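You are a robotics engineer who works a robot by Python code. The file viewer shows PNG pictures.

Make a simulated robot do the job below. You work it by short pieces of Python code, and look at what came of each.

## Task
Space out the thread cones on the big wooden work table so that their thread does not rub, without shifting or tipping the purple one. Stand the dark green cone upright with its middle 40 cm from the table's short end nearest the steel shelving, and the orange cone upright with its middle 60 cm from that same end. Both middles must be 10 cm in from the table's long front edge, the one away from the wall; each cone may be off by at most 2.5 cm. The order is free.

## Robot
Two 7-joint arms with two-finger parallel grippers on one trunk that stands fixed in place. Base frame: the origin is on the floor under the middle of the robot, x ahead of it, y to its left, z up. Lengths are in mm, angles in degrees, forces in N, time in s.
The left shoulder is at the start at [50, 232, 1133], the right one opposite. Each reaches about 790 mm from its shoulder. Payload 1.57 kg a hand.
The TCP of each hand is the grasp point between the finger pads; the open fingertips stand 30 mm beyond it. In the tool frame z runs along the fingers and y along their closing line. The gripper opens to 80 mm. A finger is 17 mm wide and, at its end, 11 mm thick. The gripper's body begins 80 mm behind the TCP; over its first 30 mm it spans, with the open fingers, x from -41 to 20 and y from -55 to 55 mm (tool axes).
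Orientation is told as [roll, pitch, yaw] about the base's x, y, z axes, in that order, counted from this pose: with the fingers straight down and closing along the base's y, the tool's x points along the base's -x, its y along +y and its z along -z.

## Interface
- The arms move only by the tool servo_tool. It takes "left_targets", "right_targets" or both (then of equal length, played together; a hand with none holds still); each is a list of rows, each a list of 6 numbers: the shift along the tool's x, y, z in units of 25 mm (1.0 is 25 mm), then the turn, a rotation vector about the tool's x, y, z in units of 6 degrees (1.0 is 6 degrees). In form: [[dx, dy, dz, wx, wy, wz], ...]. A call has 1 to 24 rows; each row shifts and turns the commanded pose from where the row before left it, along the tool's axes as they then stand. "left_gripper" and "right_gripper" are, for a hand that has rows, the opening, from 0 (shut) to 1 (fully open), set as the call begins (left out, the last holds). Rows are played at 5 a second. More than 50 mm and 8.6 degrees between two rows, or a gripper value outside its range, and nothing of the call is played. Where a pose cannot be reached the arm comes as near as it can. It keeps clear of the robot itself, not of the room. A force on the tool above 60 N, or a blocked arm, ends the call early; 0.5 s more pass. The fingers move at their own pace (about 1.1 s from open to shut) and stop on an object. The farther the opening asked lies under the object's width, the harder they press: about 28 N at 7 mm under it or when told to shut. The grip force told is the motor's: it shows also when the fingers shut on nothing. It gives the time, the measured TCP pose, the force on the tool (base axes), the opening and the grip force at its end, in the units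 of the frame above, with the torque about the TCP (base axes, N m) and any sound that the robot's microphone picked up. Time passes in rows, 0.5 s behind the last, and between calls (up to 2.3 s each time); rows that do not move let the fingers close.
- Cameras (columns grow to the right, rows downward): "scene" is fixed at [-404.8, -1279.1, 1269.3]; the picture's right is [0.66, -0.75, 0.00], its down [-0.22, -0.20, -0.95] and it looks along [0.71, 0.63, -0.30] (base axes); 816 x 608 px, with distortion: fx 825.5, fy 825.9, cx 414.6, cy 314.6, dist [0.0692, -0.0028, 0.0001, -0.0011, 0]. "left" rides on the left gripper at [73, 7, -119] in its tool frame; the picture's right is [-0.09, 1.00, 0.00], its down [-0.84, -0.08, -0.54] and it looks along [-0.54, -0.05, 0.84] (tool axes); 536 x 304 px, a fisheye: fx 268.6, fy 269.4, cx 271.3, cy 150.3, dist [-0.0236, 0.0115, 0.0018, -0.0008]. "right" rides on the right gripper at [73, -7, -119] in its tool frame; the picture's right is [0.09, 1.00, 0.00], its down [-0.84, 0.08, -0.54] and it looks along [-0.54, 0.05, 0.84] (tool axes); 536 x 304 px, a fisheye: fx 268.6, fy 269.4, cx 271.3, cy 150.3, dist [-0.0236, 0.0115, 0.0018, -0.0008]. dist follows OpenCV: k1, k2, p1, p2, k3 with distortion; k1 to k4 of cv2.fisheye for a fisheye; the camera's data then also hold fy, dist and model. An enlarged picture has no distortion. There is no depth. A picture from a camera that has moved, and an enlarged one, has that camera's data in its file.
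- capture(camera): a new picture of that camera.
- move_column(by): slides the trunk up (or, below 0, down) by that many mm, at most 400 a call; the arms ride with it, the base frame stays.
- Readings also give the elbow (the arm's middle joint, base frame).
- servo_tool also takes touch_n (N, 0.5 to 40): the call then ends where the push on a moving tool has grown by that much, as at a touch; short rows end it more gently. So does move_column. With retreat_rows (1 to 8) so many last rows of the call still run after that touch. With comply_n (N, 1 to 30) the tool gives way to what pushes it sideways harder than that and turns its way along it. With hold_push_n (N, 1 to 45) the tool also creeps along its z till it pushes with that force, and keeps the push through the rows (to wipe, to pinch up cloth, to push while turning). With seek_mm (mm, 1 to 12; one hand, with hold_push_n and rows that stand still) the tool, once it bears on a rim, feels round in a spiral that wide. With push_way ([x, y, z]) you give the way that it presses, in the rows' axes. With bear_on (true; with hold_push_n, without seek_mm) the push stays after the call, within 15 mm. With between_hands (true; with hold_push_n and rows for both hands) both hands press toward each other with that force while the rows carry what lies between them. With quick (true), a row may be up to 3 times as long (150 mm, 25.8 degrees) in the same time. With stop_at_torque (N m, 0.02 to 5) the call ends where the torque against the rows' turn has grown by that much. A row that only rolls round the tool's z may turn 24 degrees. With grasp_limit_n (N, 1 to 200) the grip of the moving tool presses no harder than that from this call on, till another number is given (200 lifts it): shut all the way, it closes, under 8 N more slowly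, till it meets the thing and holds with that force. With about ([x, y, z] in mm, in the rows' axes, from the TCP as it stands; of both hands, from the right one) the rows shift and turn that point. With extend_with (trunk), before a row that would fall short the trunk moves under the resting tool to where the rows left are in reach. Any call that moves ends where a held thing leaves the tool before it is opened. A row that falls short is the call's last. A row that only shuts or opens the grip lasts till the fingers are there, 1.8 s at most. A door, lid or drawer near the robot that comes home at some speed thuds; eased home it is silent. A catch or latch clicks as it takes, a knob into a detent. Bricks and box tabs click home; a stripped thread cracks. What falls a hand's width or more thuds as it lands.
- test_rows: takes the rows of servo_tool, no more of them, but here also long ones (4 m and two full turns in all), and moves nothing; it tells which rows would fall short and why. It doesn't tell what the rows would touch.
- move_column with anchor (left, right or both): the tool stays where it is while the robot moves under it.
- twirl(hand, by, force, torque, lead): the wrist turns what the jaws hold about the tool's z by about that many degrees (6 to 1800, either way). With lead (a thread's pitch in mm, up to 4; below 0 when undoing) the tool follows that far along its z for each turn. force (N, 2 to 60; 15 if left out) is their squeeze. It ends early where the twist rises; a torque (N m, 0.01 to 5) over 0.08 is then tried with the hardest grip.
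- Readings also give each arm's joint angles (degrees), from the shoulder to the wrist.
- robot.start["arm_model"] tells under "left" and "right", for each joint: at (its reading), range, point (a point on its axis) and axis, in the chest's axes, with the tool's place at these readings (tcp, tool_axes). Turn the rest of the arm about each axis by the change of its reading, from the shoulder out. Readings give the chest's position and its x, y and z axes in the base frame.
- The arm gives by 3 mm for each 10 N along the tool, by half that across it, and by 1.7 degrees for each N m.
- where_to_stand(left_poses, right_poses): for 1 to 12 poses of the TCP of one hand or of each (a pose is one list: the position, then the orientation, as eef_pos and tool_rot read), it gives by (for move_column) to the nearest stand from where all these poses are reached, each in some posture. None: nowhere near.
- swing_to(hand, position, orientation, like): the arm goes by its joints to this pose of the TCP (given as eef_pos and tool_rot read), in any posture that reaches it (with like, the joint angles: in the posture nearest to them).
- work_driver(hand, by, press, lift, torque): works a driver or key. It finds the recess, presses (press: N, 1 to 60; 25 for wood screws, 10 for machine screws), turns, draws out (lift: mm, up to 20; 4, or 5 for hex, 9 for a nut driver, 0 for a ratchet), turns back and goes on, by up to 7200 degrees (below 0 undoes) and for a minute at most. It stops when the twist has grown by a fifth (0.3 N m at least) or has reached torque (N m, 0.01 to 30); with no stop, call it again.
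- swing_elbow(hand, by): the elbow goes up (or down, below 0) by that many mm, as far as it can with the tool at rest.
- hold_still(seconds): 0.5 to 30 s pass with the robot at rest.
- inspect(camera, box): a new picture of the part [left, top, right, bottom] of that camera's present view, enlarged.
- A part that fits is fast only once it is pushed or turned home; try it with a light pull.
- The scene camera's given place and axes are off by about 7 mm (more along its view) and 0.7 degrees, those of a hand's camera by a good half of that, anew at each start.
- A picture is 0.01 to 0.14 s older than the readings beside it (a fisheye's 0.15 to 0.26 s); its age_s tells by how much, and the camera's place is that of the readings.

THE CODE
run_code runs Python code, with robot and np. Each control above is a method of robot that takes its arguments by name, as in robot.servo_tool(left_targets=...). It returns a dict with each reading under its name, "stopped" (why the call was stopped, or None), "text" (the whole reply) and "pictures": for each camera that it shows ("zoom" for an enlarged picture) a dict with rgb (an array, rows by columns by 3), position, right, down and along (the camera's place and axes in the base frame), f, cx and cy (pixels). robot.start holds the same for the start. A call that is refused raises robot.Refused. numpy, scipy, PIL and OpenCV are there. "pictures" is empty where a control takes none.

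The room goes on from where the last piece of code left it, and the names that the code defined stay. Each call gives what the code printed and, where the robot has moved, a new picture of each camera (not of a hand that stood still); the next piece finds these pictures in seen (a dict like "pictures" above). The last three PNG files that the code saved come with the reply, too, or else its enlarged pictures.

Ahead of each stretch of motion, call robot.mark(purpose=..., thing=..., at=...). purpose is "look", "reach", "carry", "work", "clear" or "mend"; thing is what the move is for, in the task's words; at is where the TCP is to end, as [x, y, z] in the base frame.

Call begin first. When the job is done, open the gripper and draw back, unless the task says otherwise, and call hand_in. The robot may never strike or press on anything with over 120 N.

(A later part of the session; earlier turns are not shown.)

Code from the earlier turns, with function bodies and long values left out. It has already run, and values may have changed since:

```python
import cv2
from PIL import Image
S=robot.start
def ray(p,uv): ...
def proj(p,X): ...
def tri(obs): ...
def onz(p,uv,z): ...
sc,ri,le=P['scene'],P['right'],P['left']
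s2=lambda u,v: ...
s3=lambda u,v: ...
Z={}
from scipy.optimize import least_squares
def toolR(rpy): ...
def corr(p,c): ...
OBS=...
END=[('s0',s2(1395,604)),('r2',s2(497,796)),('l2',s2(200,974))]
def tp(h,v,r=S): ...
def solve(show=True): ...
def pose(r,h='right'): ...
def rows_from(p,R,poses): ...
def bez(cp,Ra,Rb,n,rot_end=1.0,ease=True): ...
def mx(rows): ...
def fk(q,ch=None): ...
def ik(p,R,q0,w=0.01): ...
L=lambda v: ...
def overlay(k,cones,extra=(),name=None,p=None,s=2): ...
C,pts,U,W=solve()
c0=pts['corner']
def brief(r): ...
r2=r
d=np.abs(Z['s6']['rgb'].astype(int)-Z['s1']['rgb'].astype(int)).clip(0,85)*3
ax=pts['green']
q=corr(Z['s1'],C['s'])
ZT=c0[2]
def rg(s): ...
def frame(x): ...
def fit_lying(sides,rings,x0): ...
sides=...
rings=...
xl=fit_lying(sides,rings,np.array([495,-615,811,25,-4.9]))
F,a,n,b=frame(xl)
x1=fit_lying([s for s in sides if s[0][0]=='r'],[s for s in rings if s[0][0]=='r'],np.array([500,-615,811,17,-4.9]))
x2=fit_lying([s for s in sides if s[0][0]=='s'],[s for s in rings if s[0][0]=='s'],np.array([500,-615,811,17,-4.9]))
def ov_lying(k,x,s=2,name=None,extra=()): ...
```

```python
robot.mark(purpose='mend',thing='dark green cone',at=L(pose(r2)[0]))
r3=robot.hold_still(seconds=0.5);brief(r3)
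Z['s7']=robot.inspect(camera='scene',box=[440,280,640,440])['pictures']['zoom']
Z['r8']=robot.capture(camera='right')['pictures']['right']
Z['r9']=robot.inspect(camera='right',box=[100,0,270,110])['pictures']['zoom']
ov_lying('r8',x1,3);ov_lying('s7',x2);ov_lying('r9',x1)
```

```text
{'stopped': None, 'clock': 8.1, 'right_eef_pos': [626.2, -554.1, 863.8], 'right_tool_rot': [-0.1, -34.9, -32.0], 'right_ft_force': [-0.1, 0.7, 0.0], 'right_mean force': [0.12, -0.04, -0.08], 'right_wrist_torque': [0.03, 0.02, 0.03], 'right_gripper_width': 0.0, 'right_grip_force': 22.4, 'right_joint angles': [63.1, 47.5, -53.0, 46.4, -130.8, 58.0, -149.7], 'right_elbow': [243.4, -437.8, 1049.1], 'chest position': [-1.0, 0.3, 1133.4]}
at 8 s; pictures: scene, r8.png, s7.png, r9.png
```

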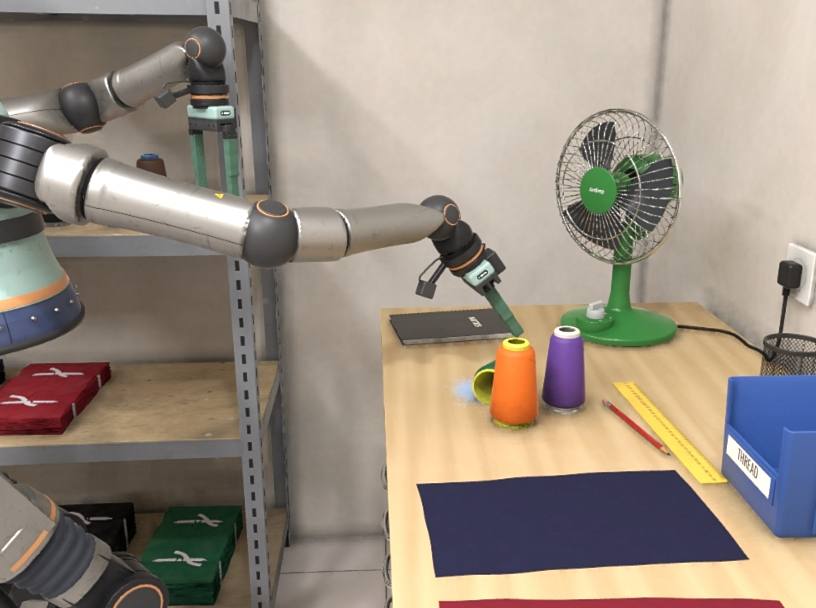

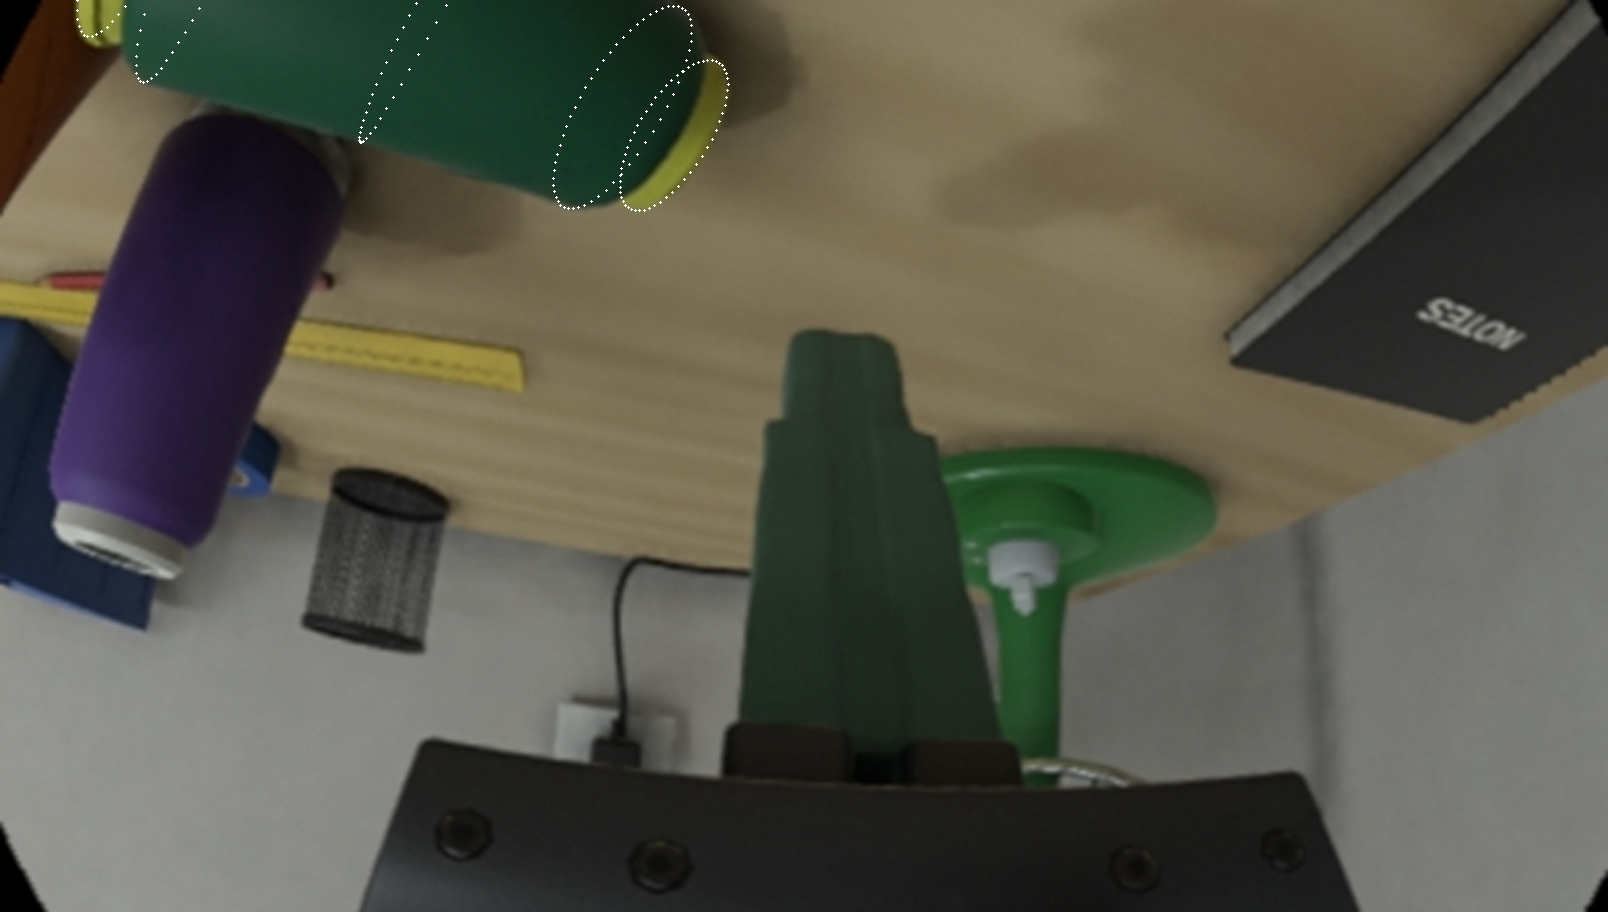

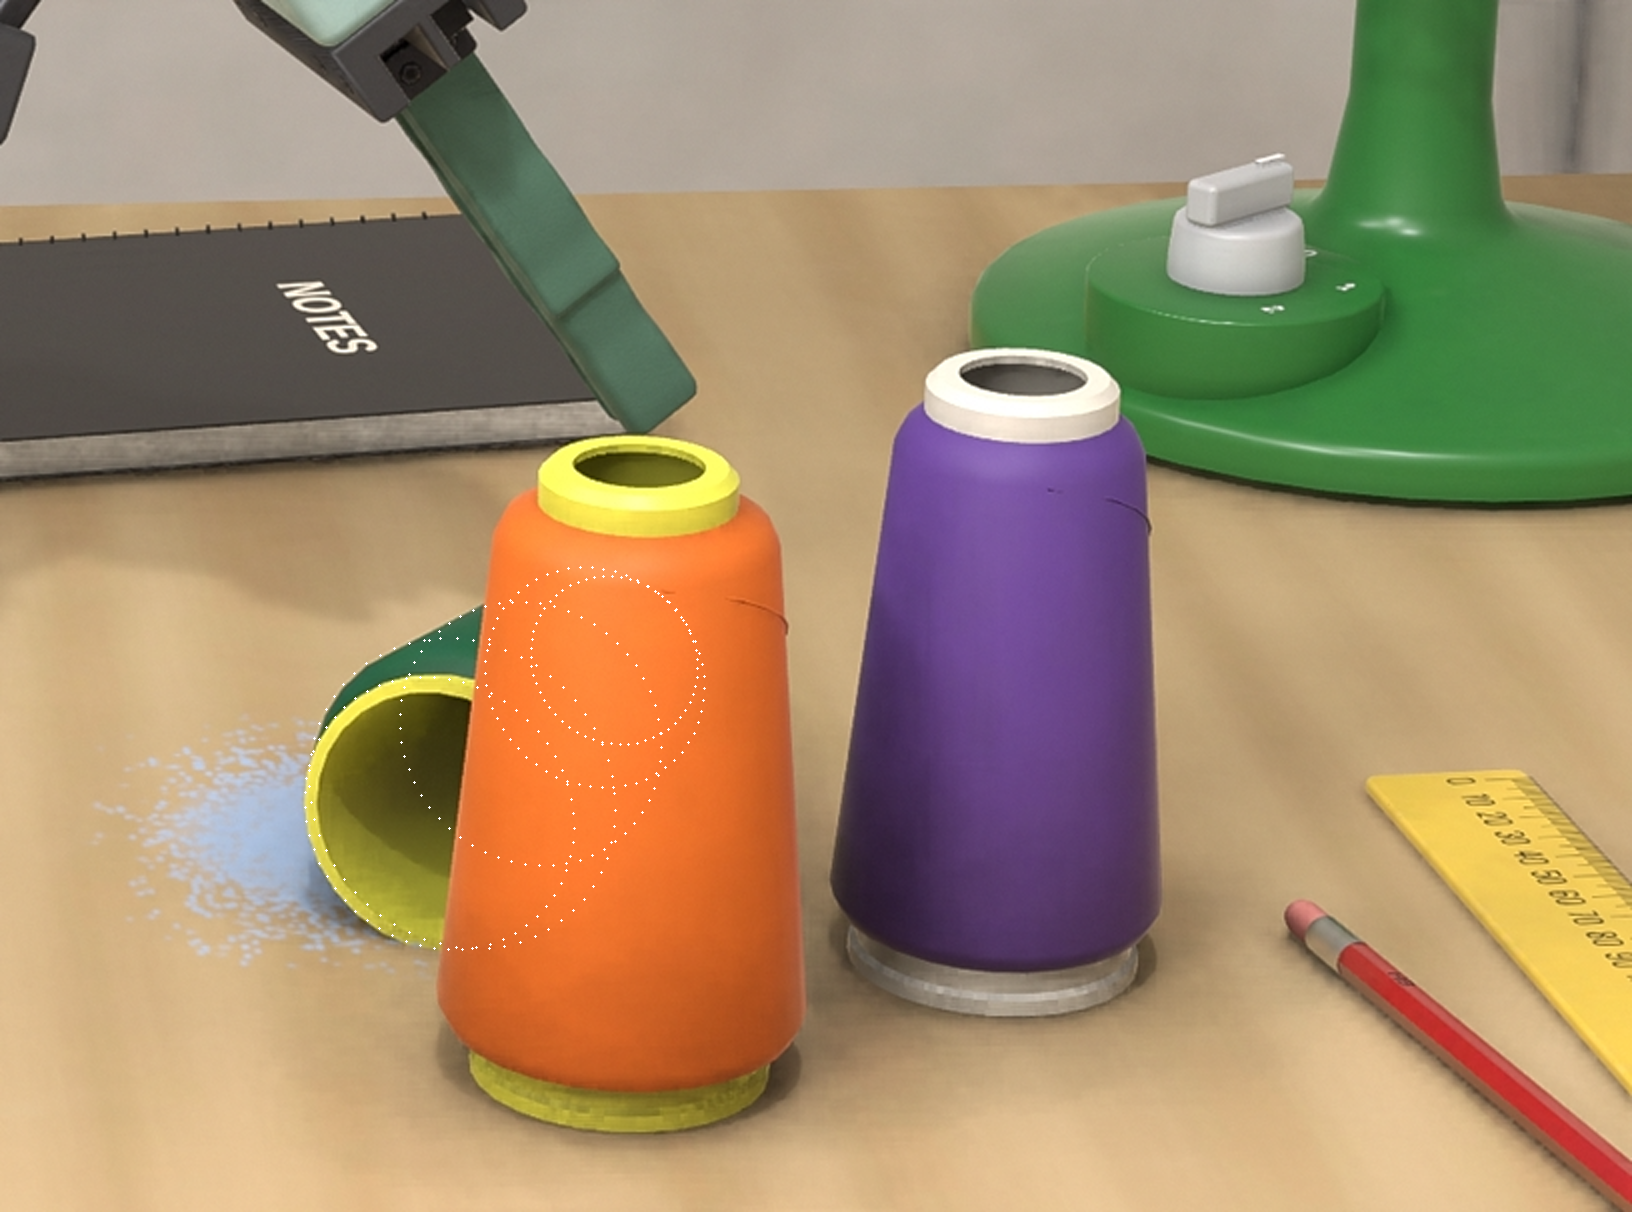

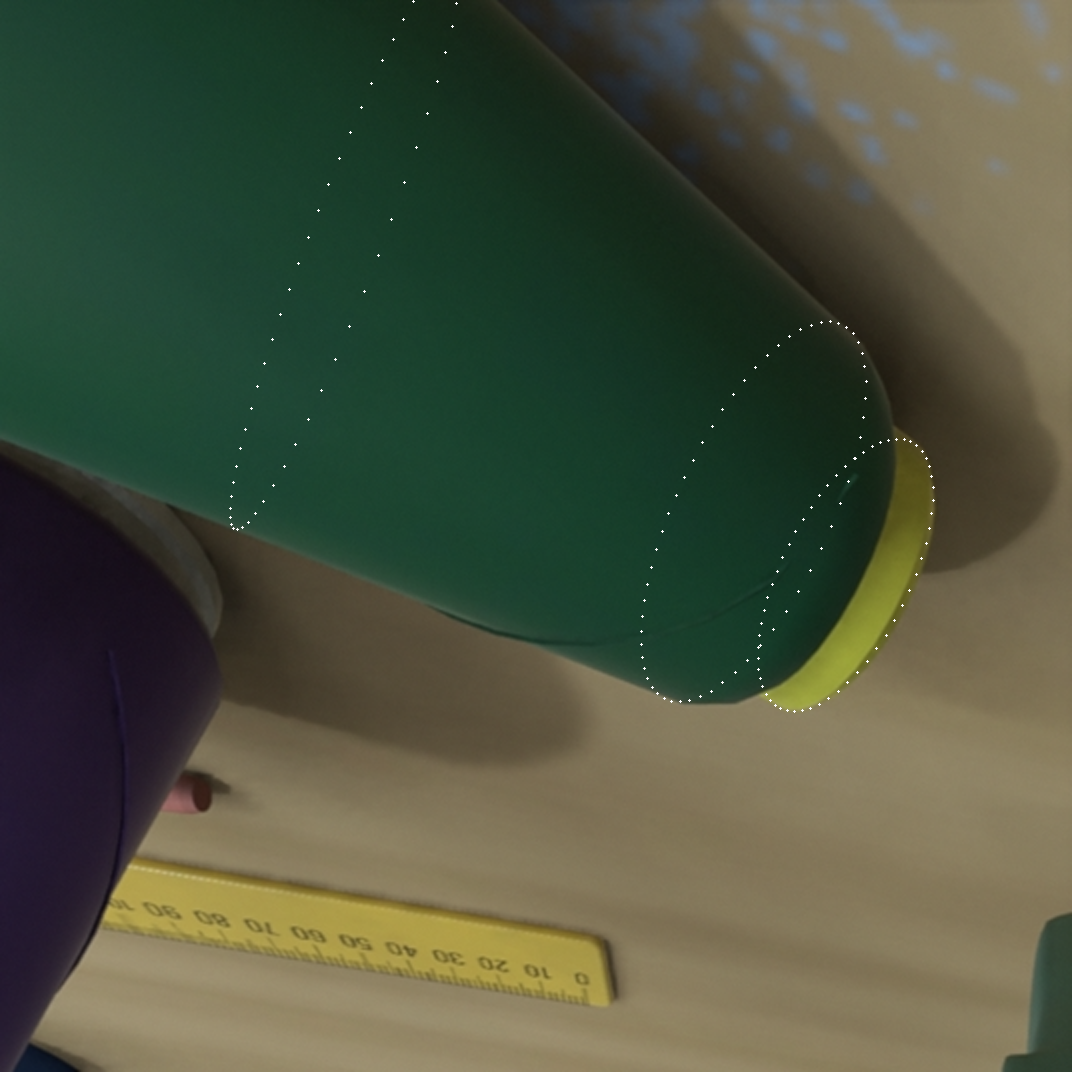

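```python
Z['r10']=robot.inspect(camera='right',box=[380,0,536,160])['pictures']['zoom']
Z['r11']=robot.inspect(camera='right',box=[5,120,95,210])['pictures']['zoom']
Z['r12']=robot.inspect(camera='right',box=[0,0,130,90])['pictures']['zoom']
for k in ('r10','r11','r12'): Image.fromarray(Z[k]['rgb']).resize((1072,1072),Image.BICUBIC).save(k+'.png')
qs=corr(sc,C['s']);ql=corr(le,C['l']);qr=corr(ri,C['r'])
for z in (930,950,970,990,1010):
    print(z,'scene edge',[((onz(qs,s2(*u),z)-c0)@np.c_[U,W]).round() for u in((120,473),(450,467))],'left edge',[((onz(ql,s3(*u),z)-c0)@np.c_[U,W]).round() for u in((1078,350),(1422,0))],'right',((onz(qr,s3(1445,607),z)-c0)@np.c_[U,W]).round())
print('left hand',[((tp('left',v)-c0)@np.c_[U,W]).round() for v in([0,51,30],[0,-51,30],[73,7,-119],[-41,55,-80])])
```

```text
930 scene edge [array([ -19., -616.]), array([ -33., -305.])] left edge [array([  38., -306.]), array([  39., -503.])] right [  16. -299.]
950 scene edge [array([  75., -581.]), array([  62., -288.])] left edge [array([  49., -309.]), array([  51., -490.])] right [  51. -290.]
970 scene edge [array([ 169., -546.]), array([ 157., -271.])] left edge [array([  61., -311.]), array([  62., -477.])] right [  86. -281.]
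990 scene edge [array([ 263., -510.]), array([ 252., -254.])] left edge [array([  73., -314.]), array([  74., -464.])] right [ 121. -272.]
1010 scene edge [array([ 357., -475.]), array([ 347., -237.])] left edge [array([  84., -316.]), array([  86., -451.])] right [ 156. -263.]
left hand [array([ 104., -318.]), array([ 176., -246.]), array([ 187., -338.]), array([  72., -292.])]
at 8 s; pictures: r10.png, r11.png, r12.png
```

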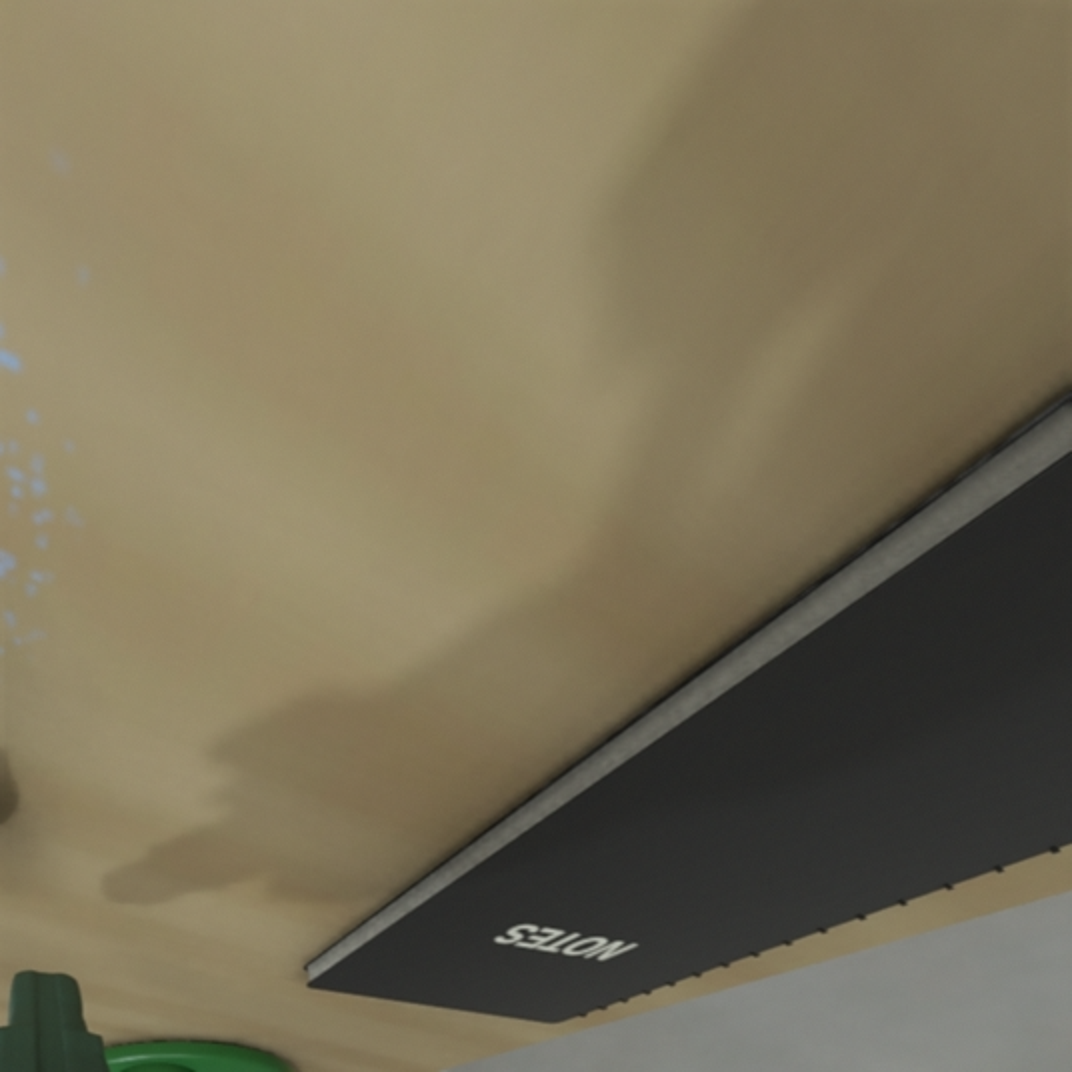

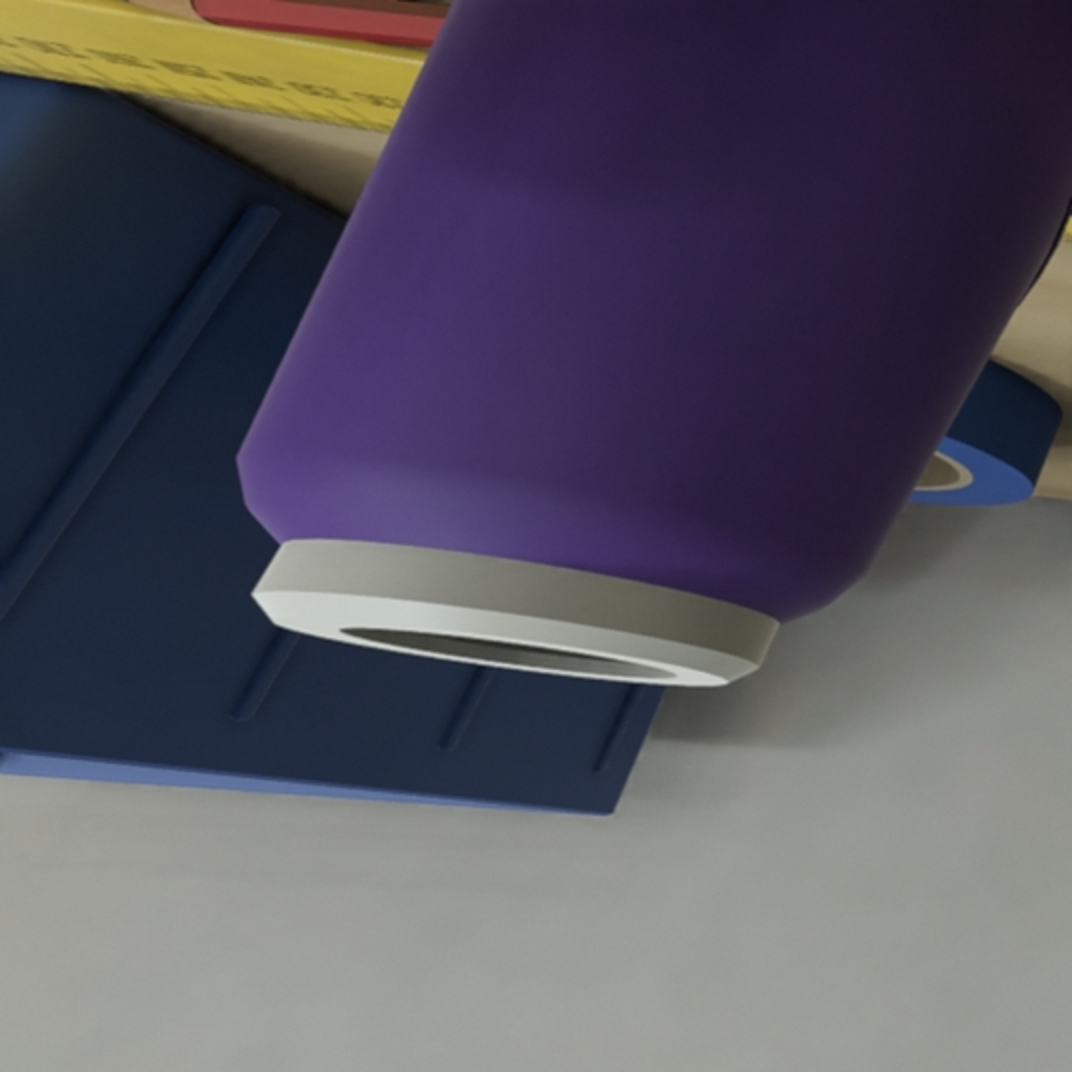

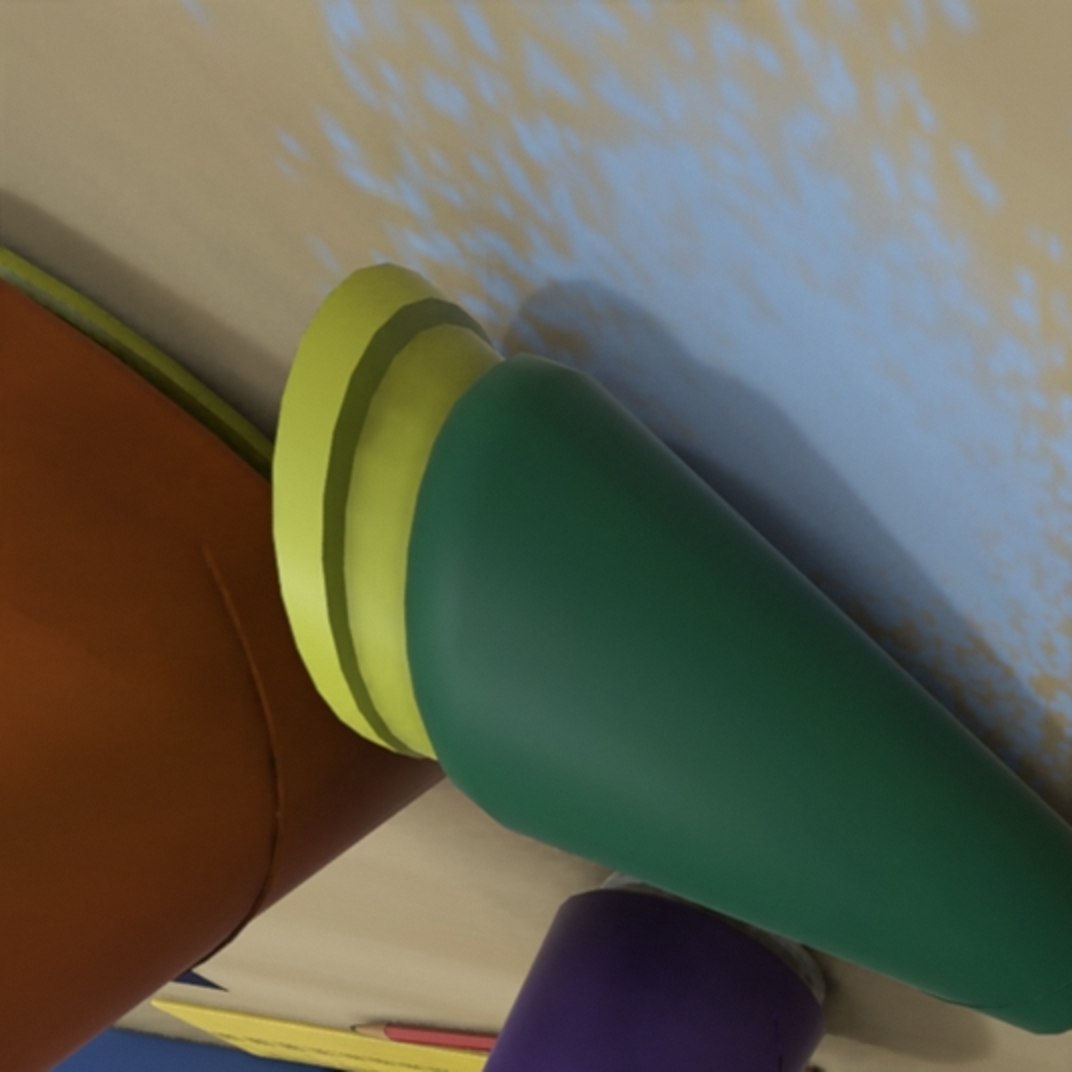

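```python
OBS['nb3'].append(('r10',s2(306,984)));OBS['purple'].append(('r11',s2(516,654)));OBS['ru0'].append(('r9',s2(601,938)));OBS['ru1'].append(('r9',s2(612,1006)));OBS['cloth'].append(('r12',s2(230,991)));OBS['ru2'].append(('r12',s2(149,1001)))
END+= [('r10',s2(440,1071)),('r10',s2(1071,894))]
C,pts,U,W=solve()
c0=pts['corner'];ZT=c0[2];TG=c0+400*U+100*W;TO=c0+600*U+100*W;print(TG,TO)
def fit_lying2(sides,rings,x0,wz=0.1):
    th=np.linspace(0,2*np.pi,1440)
    SR=[(corr(Z[k],C[k[0]])['position'],ray(corr(Z[k],C[k[0]]),uv)) for k,uv in sides]
    RR=[(corr(Z[k],C[k[0]])['position'],ray(corr(Z[k],C[k[0]]),uv),s,rad) for k,uv,s,rad in rings]
    def f(dx):
        x=x0+dx;F,a,n,b=frame(x);r=[]
        ss=np.linspace(5,110,211);ax=F+ss[:,None]*a
        for o,d in SR: r.append((np.linalg.norm(np.cross(ax-o,d),axis=1)-rg(ss)).min())
        for o,d,s,rad in RR:
            X=F+s*a+rad*(np.cos(th)[:,None]*n+np.sin(th)[:,None]*b);r.append(np.linalg.norm(np.cross(X-o,d),axis=1).min())
        r.append((x[4]+4.9)*wz);r.append((x[2]-ZT-32.1)*wz)
        return np.array(r)
    from scipy.optimize import minimize
    s=minimize(lambda d:(f(d)**2).sum(),np.zeros(5),method='Powell');print((x0+s.x).round(1),f(s.x).round(1));return x0+s.x
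sides2=sides+[('r12',s2(*u)) for u in[(600,385),(800,570),(1000,758),(540,838),(750,922)]]
rings2=rings+[('r12',s2(*u),0,27) for u in[(350,273),(298,350),(273,480),(285,610),(320,697)]]
xl=fit_lying2(sides2,rings2,np.array([490,-620,807,16,-4.9]))
xr=fit_lying2([s for s in sides2 if s[0][0]=='r'],[s for s in rings2 if s[0][0]=='r'],np.array([490,-620,807,16,-4.9]))
qs=corr(sc,C['s'])
for nm,u in (('red',(243,447)),('brown',(310,418))):
    X=onz(qs,s2(*u),946);print(nm,X.round(),'to left elbow',(X-np.array(S['left_elbow']))[:2].round())
```

```text
[[ 2.22 -1.16 -9.66 -0.34 -0.52 -0.1 ]
 [-4.7  -0.79  1.98 -0.28  0.2  -0.59]
 [ 0.21 -0.04 -0.96  0.09 -0.01 -0.56]] -134.90750855904474
[('ps', 1.7), ('pr', 3.0), ('pl', 1.9), ('corners2', 1.4), ('purpler5', 1.7), ('purpler11', 1.7), ('ru1r5', 1.9), ('ru1r9', 1.6), ('ru2s4', 1.3)]
corner [ 726.8 -164.8  781.2] uv 0.0 0.0 sd [1.9 1.6 1.1]
green [ 625.6 -553.1  898.7] uv 346.4 202.4 sd [1.4 1.1 0.9]
orange [ 468.2 -679.1  898.4] uv 546.9 179.9 sd [1.1 1.1 1. ]
purple [ 556.7 -703.7  898.9] uv 501.8 260.0 sd [1.2 1.2 0.9]
nb1 [ 594.4 -353.   790.9] uv 226.8 39.1 sd [1.4 1.3 1.1]
nb2 [ 681.2 -234.5  791.2] uv 81.6 16.9 sd [2.1 1.9 1.2]
nb3 [ 761.3 -478.5  791.2] uv 197.8 245.8 sd [2.1 1.3 1.2]
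ru0 [ 680.1 -714.3  783.6] uv 422.2 354.8 sd [1.5 1.3 1.2]
ru1 [ 705.7 -737.   783.8] uv 420.2 388.9 sd [1.5 1.4 1.2]
ru2 [ 473.2 -946.7  783.1] uv 732.9 372.4 sd [1.  1.6 1.2]
cloth [ 486.5 -908.4  781.4] uv 696.3 354.7 sd [1.1 1.5 1.2]
pen [ 512.8 -888.   784.6] uv 663.3 358.9 sd [1.5 1.5 1.3]
lab1 [ 500.7 -961.6  841.4] uv 724.0 402.4 sd [1.1 1.6 1.2]
lab2 [ 500.5 -961.8  817.5] uv 724.3 402.4 sd [1.2 1.6 1.2]
m0 [ 690.2 -731.2  784.3] uv 427.0 373.9 sd [1.7 1.5 1.3]
m300 [ 490.3 -955.1  783.8] uv 726.7 390.4 sd [1.5 1.6 1.3]
ruler 300.1195238586045
[ 515.2859391  -518.69096534  781.18357439] [ 374.09306072 -660.3404309   781.18357439]
[ 492.5 -618.9  807.4   17.1   -3.9] [ 0.4 -0.3 -0.5 -0.6 -0.5 -0.3 -0.3 -0.8 -0.  -0.1 -1.  -0.5 -0.2 -0.2
 -0.1  0.1  1.1  0.8  0.1  0.2  0.4  0.6  0.6  1.   1.6  0.2  0.1  0.
  0.1  0.4  0.1 -0.6]
[ 492.8 -619.5  807.2   17.7   -3.7] [ 0.2 -0.4 -0.6 -0.6 -0.4 -0.3 -0.5 -0.4 -0.5 -0.2 -0.2 -0.5 -0.3  0.3
  0.9  0.6  0.2  0.   0.   0.1  0.2  0.5  0.1 -0.6]
red [410. 239. 946.] to left elbow [69. 56.]
brown [541. 333. 946.] to left elbow [200. 150.]
at 8 s; pictures: none, as the robot has not moved
```

```python
ZT=780.0
def hand_pts(w):
    P=[]
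    for sg in(1,-1):
        for z in np.linspace(-80,30,12):
            for x in(-8.5,8.5):
                for y in(w/2,w/2+(11 if z>3 else 17)): P.append([x,sg*y,z])
    for x in np.linspace(-41,20,5):
        for y in np.linspace(-55,55,9):
            for z in(-80,-95,-110,-130): P.append([x,y,z])
    for x in(58,80,102):
        for y in(-27,-7,13):
            for z in(-108,-130,-152): P.append([x,y,z])
    for z in(-130,-160,-190,-210,-240):
        for t in np.linspace(0,2*np.pi,12,endpoint=False): P.append([40*np.cos(t),40*np.sin(t),z])
    return np.array(P,float)
def clear(ps,w,stand,extra=None):
    H=hand_pts(w) if extra is None else extra
    X=np.concatenate([p+H@R.T for p,R in ps]);out={}
    for nm,c in stand.items():
        h=X[:,2]-ZT;rad=np.interp(h,[0,14,104,112,119],[33,33.5,25.5,19,18])
        d=np.linalg.norm(X[:,:2]-c[:2],axis=1)-rad
        out[nm]=round(float(np.where(h>119,np.hypot(np.maximum(d,0),h-119),d).min()),1)
    v=(X-c0)@W;h=X[:,2]-ZT
    out['table']=round(float(np.where(v>0,h,np.hypot(v,np.maximum(h,0))).min()),1)
    return out
def lying_pose(P,az,psi,phi,e):
    a=np.array([np.cos(np.radians(az)),np.sin(np.radians(az)),0]);n=np.array([-a[1],a[0],0]);up=np.array([0,0,1.])
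    ps_,ph=np.radians([psi,phi]);b=np.cos(ps_)*up+np.sin(ps_)*n
    z=-(np.cos(ph)*b-np.sin(ph)*a);x=np.cos(ph)*a+np.sin(ph)*b
    return P-(30-e)*z,np.stack([x,np.cross(z,x),z],1)
F,a,n,b=frame(xl)
ST={'purple':pts['purple'],'orange':pts['orange']}
pc,Rc=lying_pose(F+56*a,17.3,13,10,6)
pp=pc-55*Rc[:,2]
Pd=np.array([535.,-520,803.2])
pd,Rd=lying_pose(Pd,8,5,-3,14)
p,R=pose(r3)
A=bez([p,p+[-30,10,15],pp+[10,15,10],pp],R,Rc,18,ease=False)
B=bez([pp,pc],Rc,Rc,2);D=bez([pc,pd],Rc,Rd,4)
for nm,ps in(('A',A),('B',B),('D',D)): print(nm,clear(ps,80,ST),ps[-1][0].round(1))
rows=rows_from(p,R,A+B+D);print(mx(rows[:18]),robot.test_rows(right_targets=rows)['text'])
qq=np.array(r3['right_joint angles'])
def side(az,down=0):
    az,dn=np.radians([az,down]);z=np.array([np.cos(az)*np.cos(dn),np.sin(az)*np.cos(dn),-np.sin(dn)]);x=np.array([np.cos(az)*np.sin(dn),np.sin(az)*np.sin(dn),np.cos(dn)])
    return np.stack([x,np.cross(z,x),z],1)
Ru=side(-35);pu=np.r_[TG[:2],ZT+62]-16*Ru[:,2]
E=bez([pd,pd+[0,0,50],pu+[0,0,50],pu],Rd,Ru,6,ease=False)
for pq,Rq in A[2::3]+B+D+E:
    qq,e=ik(pq,Rq,qq);print(qq.round(),round(e,1),fk(qq)[2][3].round())
Ro=side(-40);o=np.r_[pts['orange'][:2],ZT+68];to=np.r_[TO[:2],ZT+68]
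rest=[(pu-90*Ru[:,2],Ru),(o-110*Ro[:,2],Ro),(o,Ro),(o+[0,0,25],Ro),(to,side(-50)),(to-100*side(-50)[:,2],side(-50))]
print(robot.test_rows(right_targets=rows_from(p,R,A[2::3]+B+D+E+rest))['text'])
```

```text
A {'purple': 33.3, 'orange': 52.3, 'table': 52.6} [ 527.5 -589.8  879.4]
B {'purple': 18.0, 'orange': 26.4, 'table': 4.9} [ 540.3 -598.5  826.6]
D {'purple': 31.8, 'orange': 36.9, 'table': 4.4} [ 535.6 -518.5  819.1]
(np.float64(6.2), np.float64(7.2)) every row is in reach
[  62.   49.  -51.   51. -134.   65. -126.] 0.0 [ 236. -443. 1047.]
[  61.   50.  -47.   54. -136.   71. -105.] 0.0 [ 231. -447. 1047.]
[  60.   51.  -44.   55. -136.   76.  -86.] 0.0 [ 227. -450. 1047.]
[  59.   51.  -40.   54. -134.   80.  -68.] 0.0 [ 223. -454. 1046.]
[  58.   52.  -35.   53. -133.   83.  -51.] 0.0 [ 217. -458. 1046.]
[  56.   53.  -30.   51. -131.   84.  -35.] 0.0 [ 212. -461. 1044.]
[  56.   51.  -31.   44. -132.   80.  -37.] 0.0 [ 221. -453. 1039.]
[  58.   47.  -32.   36. -133.   75.  -41.] 0.0 [ 234. -441. 1038.]
[  59.   46.  -33.   36. -134.   78.  -37.] 0.0 [ 240. -435. 1038.]
[  61.   43.  -34.   35. -136.   83.  -32.] 0.0 [ 253. -423. 1039.]
[  64.   39.  -36.   31. -137.   87.  -27.] 0.0 [ 268. -408. 1043.]
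[  66.   37.  -37.   28. -138.   89.  -25.] 0.0 [ 277. -398. 1047.]
[  47.   49.  -28.   62. -134.   85.   -7.] 0.0 [ 208. -447. 1008.]
[  31.   55.  -20.   81. -137.   74.    8.] 0.0 [ 154. -470.  994.]
[  14.   58.  -11.   95. -149.   61.   25.] 0.0 [ 107. -480.  984.]
[   0.   58.   -2.  102. -161.   50.   40.] 17.3 [  69. -482.  978.]
[  23.  -15.   56.  101. -161.   37.  -54.] 0.0 [ 172. -170.  872.]
[   8.   -6.   39.   91. -145.    5.  -45.] 0.0 [ 105. -213.  844.]
right hand would fall short: row 16, 17, 18, 19, 20, 21, 22, 23, 24 (row 16: joint 5 at its end (1 is at the shoulder); short by 4.0 mm and 4.0 degrees; another posture of the arm reaches the last pose; with extend_with the robot looks for a place from which the rows are in reach)
at 8 s; pictures: scene
```

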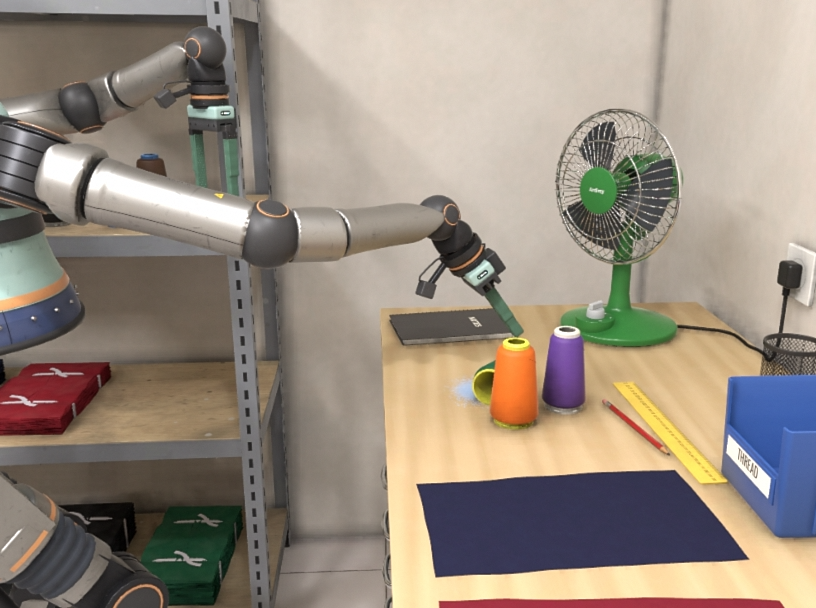

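```python
for az in (-45,-55,-65,-75,-90):
    Ru=side(az);pu=np.r_[TG[:2],ZT+62]-16*Ru[:,2]
    E=bez([pd,pd+[0,0,60],pu+[0,0,50],pu],Rd,Ru,6,ease=False)
    Ro=side(-55)
    rest=[(pu-90*Ru[:,2],Ru),(o-110*Ro[:,2],Ro),(o,Ro),(o+[0,0,25],Ro),(to,side(-60)),(to-100*side(-60)[:,2],side(-60))]
    print(az,robot.test_rows(right_targets=rows_from(p,R,A[2::3]+B+D+E+rest))['text'])
    qq=np.array([66.,37,-37,28,-138,89,-25])
    for pq,Rq in E+rest:
        qq,e=ik(pq,Rq,qq);print('    ',qq.round(),round(e,1),fk(qq)[2][3].round())
```

```text
-45 right hand would fall short: row 16, 17, 18, 19, 20, 21, 22, 23, 24 (row 16: joint 5 at its end (1 is at the shoulder); short by 6.0 mm and 7.0 degrees; another posture of the arm reaches the last pose; with extend_with the robot looks for a place from which the rows are in reach)
     [  47.   49.  -29.   62. -135.   85.   -5.] 0.0 [ 209. -446. 1009.]
     [  32.   55.  -22.   82. -141.   75.   13.] 0.0 [ 159. -468.  995.]
     [  19.   58.  -16.   95. -155.   66.   32.] 0.0 [ 119. -478.  986.]
     [ 110.   68. -144.  102. -161.   55.  100.] 17.1 [ 170. -500. 1159.]
     [ 100.   53. -144.   97. -161.   75.  124.] 52.3 [ 236. -459. 1150.]
     [  85.   38. -144.   82. -161.   93.  147.] 59.1 [ 285. -405. 1096.]
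     [  84.   37. -144.  100. -161.  112.  154.] 53.0 [ 289. -398. 1090.]
     [  83.   51. -144.   87. -161.   99.  151.] 70.4 [ 241. -452. 1094.]
     [  77.   47. -144.   56. -161.   72.  147.] 61.5 [ 249. -440. 1072.]
     [  85.   51. -144.   63. -161.   73.  142.] 65.6 [ 240. -454. 1099.]
     [  80.   56. -144.   77. -161.   92.  152.] 74.3 [ 220. -468. 1086.]
     [  80.   56. -144.   99. -161.  112.  159.] 70.0 [ 219. -469. 1086.]
-55 right hand would fall short: row 17, 18, 19, 20, 21, 22, 23, 24 (row 17: joint 3, 5 at its end (1 is at the shoulder); short by 16.0 mm and 17.0 degrees; another posture of the arm reaches the last pose; with extend_with the robot looks for a place from which the rows are in reach)
     [  47.   48.  -30.   63. -137.   86.   -3.] 0.0 [ 210. -445. 1008.]
     [  34.   54.  -24.   82. -145.   78.   16.] 0.0 [ 165. -465.  993.]
     [  23.   56.  -20.   94. -160.   71.   37.] 0.0 [ 132. -472.  983.]
     [ 106.   62. -144.  101. -161.   64.  107.] 6.3 [ 195. -487. 1160.]
     [  96.   49. -144.   94. -161.   82.  129.] 28.8 [ 252. -446. 1139.]
     [  83.   37. -144.   80. -161.   95.  149.] 26.8 [ 287. -401. 1089.]
     [  83.   35. -144.   97. -161.  112.  154.] 15.6 [ 293. -392. 1086.]
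     [  83.   51. -144.   87. -161.   99.  151.] 70.4 [ 241. -452. 1094.]
     [  77.   47. -144.   56. -161.   72.  147.] 61.5 [ 249. -440. 1072.]
     [  85.   51. -144.   63. -161.   73.  142.] 65.6 [ 240. -454. 1099.]
     [  80.   56. -144.   77. -161.   92.  152.] 74.3 [ 220. -468. 1086.]
     [  80.   56. -144.   99. -161.  112.  159.] 70.0 [ 219. -469. 1086.]
-65 right hand would fall short: row 20, 21, 22, 23, 24 (row 20: joint 3, 5 at its end (1 is at the shoulder); short by 114.0 mm and 7.0 degrees; another posture of the arm reaches the last pose; with extend_with the robot looks for a place from which the rows are in reach)
     [  48.   48.  -30.   63. -139.   86.   -1.] 0.0 [ 213. -443. 1008.]
     [  36.   53.  -26.   81. -148.   80.   20.] 0.0 [ 172. -460.  992.]
     [  31.   59.  -34.   93. -161.   75.   46.] 0.0 [ 148. -477. 1002.]
     [  94.   62. -128.   98. -161.   73.  103.] 0.0 [ 200. -485. 1132.]
     [  94.   47. -144.   92. -161.   86.  133.] 3.5 [ 260. -438. 1130.]
     [  81.   37. -141.   77. -161.   98.  148.] 0.0 [ 286. -400. 1079.]
     [  82.   30. -143.   89. -152.  112.  154.] 0.0 [ 306. -367. 1082.]
     [  83.   51. -144.   87. -161.   99.  151.] 70.4 [ 241. -452. 1094.]
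     [  77.   47. -144.   56. -161.   72.  147.] 61.5 [ 249. -440. 1072.]
     [  85.   51. -144.   63. -161.   73.  142.] 65.6 [ 240. -454. 1099.]
     [  80.   56. -144.   77. -161.   92.  152.] 74.3 [ 220. -468. 1086.]
     [  80.   56. -144.   99. -161.  112.  159.] 70.0 [ 219. -469. 1086.]
-75 right hand would fall short: row 20, 21, 22, 23, 24 (row 20: joint 3, 5 at its end (1 is at the shoulder); short by 87.0 mm and 9.0 degrees; another posture of the arm reaches the last pose; with extend_with the robot looks for a place from which the rows are in reach)
     [  48.   47.  -31.   63. -140.   87.    1.] 0.0 [ 215. -441. 1008.]
     [  37.   51.  -28.   80. -152.   83.   23.] 0.0 [ 180. -455.  991.]
     [  40.   59.  -46.   90. -161.   80.   53.] 0.0 [ 166. -476. 1016.]
     [  80.   60. -110.   94. -161.   83.   97.] 0.0 [ 208. -479. 1100.]
     [  84.   47. -128.   86. -161.   93.  125.] 0.0 [ 258. -437. 1098.]
     [  73.   36. -126.   67. -161.  102.  139.] 0.0 [ 284. -391. 1051.]
     [  80.   24. -139.   76. -143.  112.  150.] 0.0 [ 316. -340. 1070.]
     [  83.   51. -144.   87. -161.   99.  151.] 70.4 [ 241. -452. 1094.]
     [  77.   47. -144.   56. -161.   72.  147.] 61.5 [ 249. -440. 1072.]
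     [  85.   51. -144.   63. -161.   73.  142.] 65.6 [ 240. -454. 1099.]
     [  80.   56. -144.   77. -161.   92.  152.] 74.3 [ 220. -468. 1086.]
     [  80.   56. -144.   99. -161.  112.  159.] 70.0 [ 219. -469. 1086.]
-90 right hand would fall short: row 20, 21, 22, 23, 24 (row 20: joint 3, 5 at its end (1 is at the shoulder); short by 68.0 mm and 11.0 degrees; another posture of the arm reaches the last pose; with extend_with the robot looks for a place from which the rows are in reach)
     [  49.   46.  -32.   62. -142.   88.    3.] 0.0 [ 220. -437. 1008.]
     [  41.   49.  -31.   78. -156.   87.   26.] 0.0 [ 194. -446.  991.]
     [  50.   56.  -57.   85. -161.   87.   59.] 0.0 [ 194. -466. 1026.]
     [  71.   54.  -95.   85. -161.   93.   93.] 0.0 [ 229. -457. 1069.]
     [  73.   42. -109.   72. -161.  102.  116.] 0.0 [ 269. -414. 1057.]
     [  65.   27. -111.   44. -161.  105.  129.] 0.0 [ 293. -346. 1014.]
     [  70.   16. -124.   45. -144.  112.  135.] 0.0 [ 317. -295. 1026.]
     [  83.   51. -144.   87. -161.   99.  151.] 70.4 [ 241. -452. 1094.]
     [  77.   47. -144.   56. -161.   72.  147.] 61.5 [ 249. -440. 1072.]
     [  85.   51. -144.   63. -161.   73.  142.] 65.6 [ 240. -454. 1099.]
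     [  80.   56. -144.   77. -161.   92.  152.] 74.3 [ 220. -468. 1086.]
     [  80.   56. -144.   99. -161.  112.  159.] 70.0 [ 219. -469. 1086.]
at 8 s; pictures: scene
```

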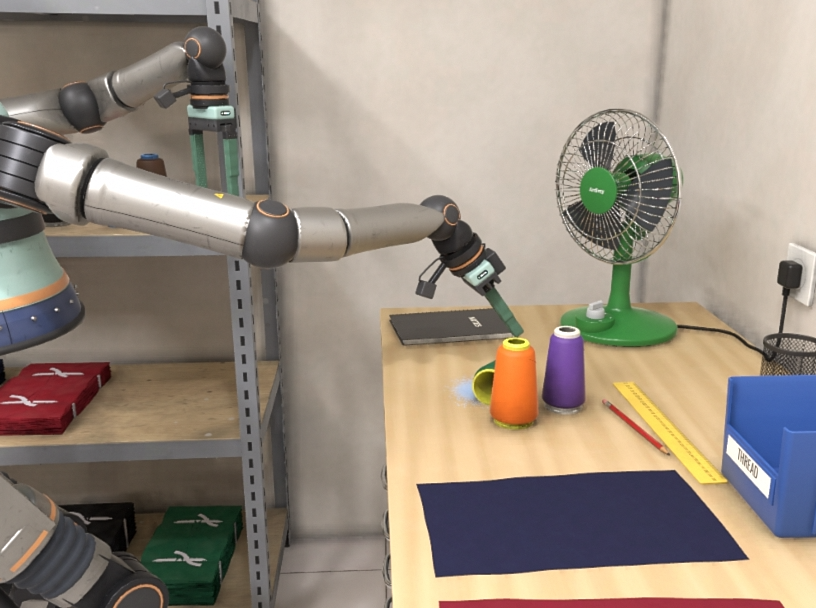

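```python
for az in (15,5,-5,-15,-25):
    Ru=side(az);pu=np.r_[TG[:2],ZT+62]-16*Ru[:,2]
    E=bez([pd,pd+[0,0,60],pu+[0,0,50],pu],Rd,Ru,8,ease=False)
    Ro=side(-20)
    rest=[(pu-90*Ru[:,2],Ru),(o-110*Ro[:,2],Ro),(o,Ro),(o+[0,0,25],Ro),(to,side(-20)),(to-100*side(-20)[:,2],side(-20))]
    print(az,robot.test_rows(right_targets=rows_from(p,R,A[5::6]+B+D+E+rest))['text'])
    qq=np.array([66.,37,-37,28,-138,89,-25])
    for pq,Rq in E+rest:
        qq,e=ik(pq,Rq,qq);print('    ',qq.round(),round(e,1),fk(qq)[2][3].round())
```

```text
15 every row is in reach
     [  52.   47.  -29.   51. -130.   87.  -20.] 0.0 [ 226. -439. 1019.]
     [  41.   53.  -21.   65. -123.   79.  -18.] 0.0 [ 182. -462. 1006.]
     [  27.   57.  -11.   74. -116.   69.  -19.] 0.0 [ 142. -477.  997.]
     [  13.   57.    2.   80. -110.   59.  -24.] 0.0 [ 105. -479.  982.]
     [   2.   52.   15.   83. -103.   51.  -34.] 0.0 [  75. -467.  957.]
     [ -2.  43.  24.  82. -93.  48. -53.] 0.0 [  61. -438.  922.]
     [  1.  33.  32.  75. -82.  51. -74.] 0.0 [  71. -402.  893.]
     [  7.  27.  38.  63. -72.  59. -94.] 0.0 [  98. -376.  880.]
     [ -6.  26.  48.  70. -67.  66. -93.] 0.0 [  37. -375.  875.]
     [ -9.  16.  58.  84. -77.  37. -86.] 0.0 [  17. -327.  856.]
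     [ 11.  26.  51.  60. -79.  35. -95.] 0.0 [ 111. -373.  881.]
     [  9.  27.  48.  66. -83.  33. -86.] 0.0 [ 100. -378.  882.]
     [ -5.  18.  59.  78. -78.  39. -87.] 0.0 [  34. -341.  859.]
     [-18.   8.  67.  92. -73.  45. -87.] 0.0 [ -31. -292.  856.]
5 every row is in reach
     [  52.   47.  -29.   53. -130.   87.  -18.] 0.0 [ 224. -440. 1018.]
     [  40.   53.  -21.   67. -125.   79.  -14.] 0.0 [ 180. -463. 1005.]
     [  26.   58.  -12.   77. -120.   67.  -12.] 0.0 [ 137. -479.  997.]
     [  11.   58.    1.   85. -117.   56.  -13.] 0.0 [  98. -482.  985.]
     [  -2.   54.   13.   89. -113.   45.  -20.] 0.0 [  63. -472.  962.]
     [  -8.   45.   21.   89. -103.   35.  -36.] 0.0 [  40. -446.  930.]
     [ -5.  32.  28.  84. -87.  36. -65.] 0.0 [  46. -396.  888.]
     [  2.  21.  37.  74. -74.  45. -91.] 0.0 [  76. -351.  864.]
     [-11.  18.  47.  85. -69.  51. -90.] 0.0 [   7. -336.  860.]
     [-11.  17.  55.  84. -74.  35. -87.] 0.0 [   7. -333.  859.]
     [ 10.  27.  48.  60. -76.  33. -95.] 0.0 [ 104. -378.  882.]
     [  7.  28.  46.  66. -79.  30. -87.] 0.0 [  93. -384.  884.]
     [ -8.  20.  56.  78. -74.  37. -88.] 0.0 [  24. -347.  863.]
     [-20.   9.  65.  92. -69.  43. -88.] 0.0 [ -42. -297.  860.]
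-5 every row is in reach
     [  52.   47.  -29.   54. -131.   87.  -16.] 0.0 [ 223. -440. 1017.]
     [  39.   53.  -22.   69. -127.   78.  -10.] 0.0 [ 178. -464. 1004.]
     [  25.   58.  -13.   80. -124.   67.   -5.] 0.0 [ 135. -479.  997.]
     [  10.   59.   -1.   88. -125.   54.   -2.] 0.0 [  95. -484.  987.]
     [  -4.   55.   11.   94. -127.   42.   -3.] 0.0 [  58. -474.  965.]
     [ -12.   49.   16.   95. -126.   27.   -8.] 0.0 [  29. -456.  942.]
     [ -16.   51.    9.   91. -122.    3.   -8.] 0.0 [  18. -463.  952.]
     [ -13.   51.   -2.   82. -128.  -19.   -0.] 0.0 [  27. -460.  947.]
     [ -38.   48.   13.   96. -128.  -24.   -1.] 0.0 [ -53. -455.  969.]
     [ -41.   49.   23.   84. -124.  -26.    4.] 0.0 [ -60. -460.  980.]
     [  -8.   56.   -0.   60. -133.  -24.   15.] 0.0 [  47. -476.  968.]
     [ -12.   57.    6.   66. -131.  -20.   13.] 0.0 [  36. -481.  975.]
     [ -37.   50.   22.   78. -131.  -25.   12.] 0.0 [ -46. -463.  976.]
     [ -57.   40.   33.   92. -133.  -31.   11.] 0.0 [-125. -430. 1000.]
-15 every row is in reach
     [  51.   47.  -30.   55. -132.   87.  -14.] 0.0 [ 223. -440. 1016.]
     [  39.   53.  -23.   70. -129.   78.   -6.] 0.0 [ 178. -464. 1003.]
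     [  26.   58.  -15.   82. -129.   67.    1.] 0.0 [ 135. -479.  997.]
     [  10.   59.   -4.   91. -133.   55.    8.] 0.0 [  96. -485.  988.]
     [  -3.   54.    8.   98. -142.   44.   12.] 0.0 [  60. -471.  961.]
     [ -10.   44.   15.  100. -150.   31.   12.] 0.0 [  33. -439.  924.]
     [ -11.   34.   17.   96. -155.   15.    9.] 0.0 [  22. -403.  894.]
     [  -9.   28.   16.   88. -157.   -3.    7.] 0.0 [  26. -375.  876.]
     [ -27.   22.   23.  103. -157.   -5.    7.] 0.0 [ -59. -351.  886.]
     [ -35.   41.   30.   84. -152.  -19.   23.] 0.0 [ -62. -432.  946.]
     [  -7.   50.   10.   60. -156.  -20.   28.] 0.0 [  47. -460.  946.]
     [ -10.   52.   14.   66. -155.  -16.   28.] 0.0 [  36. -465.  953.]
     [ -32.   44.   28.   78. -155.  -21.   27.] 0.0 [ -47. -442.  949.]
     [ -51.   33.   38.   92. -156.  -26.   27.] 0.0 [-127. -402.  969.]
-25 every row is in reach
     [  51.   47.  -30.   55. -133.   87.  -13.] 0.0 [ 222. -440. 1015.]
     [  39.   53.  -24.   72. -132.   79.   -3.] 0.0 [ 178. -463. 1003.]
     [  26.   58.  -17.   84. -134.   68.    7.] 0.0 [ 138. -478.  997.]
     [  12.   59.   -7.   93. -142.   58.   17.] 0.0 [ 101. -483.  987.]
     [  -1.   53.    4.  100. -155.   49.   25.] 0.0 [  67. -469.  959.]
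     [   2.   18.   28.  102. -161.   45.  -10.] 0.0 [  77. -331.  856.]
     [  -1.   13.   28.   99. -160.   25.  -11.] 0.0 [  60. -305.  847.]
     [  -2.   11.   26.   91. -159.    3.  -10.] 0.0 [  55. -296.  845.]
     [ -18.    3.   28.  107. -158.    2.  -10.] 0.0 [ -27. -259.  849.]
     [ -36.   41.   29.   84. -150.  -20.   21.] 0.0 [ -62. -433.  948.]
     [  -7.   50.    9.   60. -154.  -20.   27.] 0.0 [  46. -461.  947.]
     [ -10.   52.   13.   66. -153.  -16.   27.] 0.0 [  36. -466.  954.]
     [ -33.   44.   28.   78. -154.  -21.   26.] 0.0 [ -47. -443.  950.]
     [ -51.   33.   37.   92. -154.  -26.   26.] 0.0 [-127. -404.  970.]
at 8 s; pictures: scene
```

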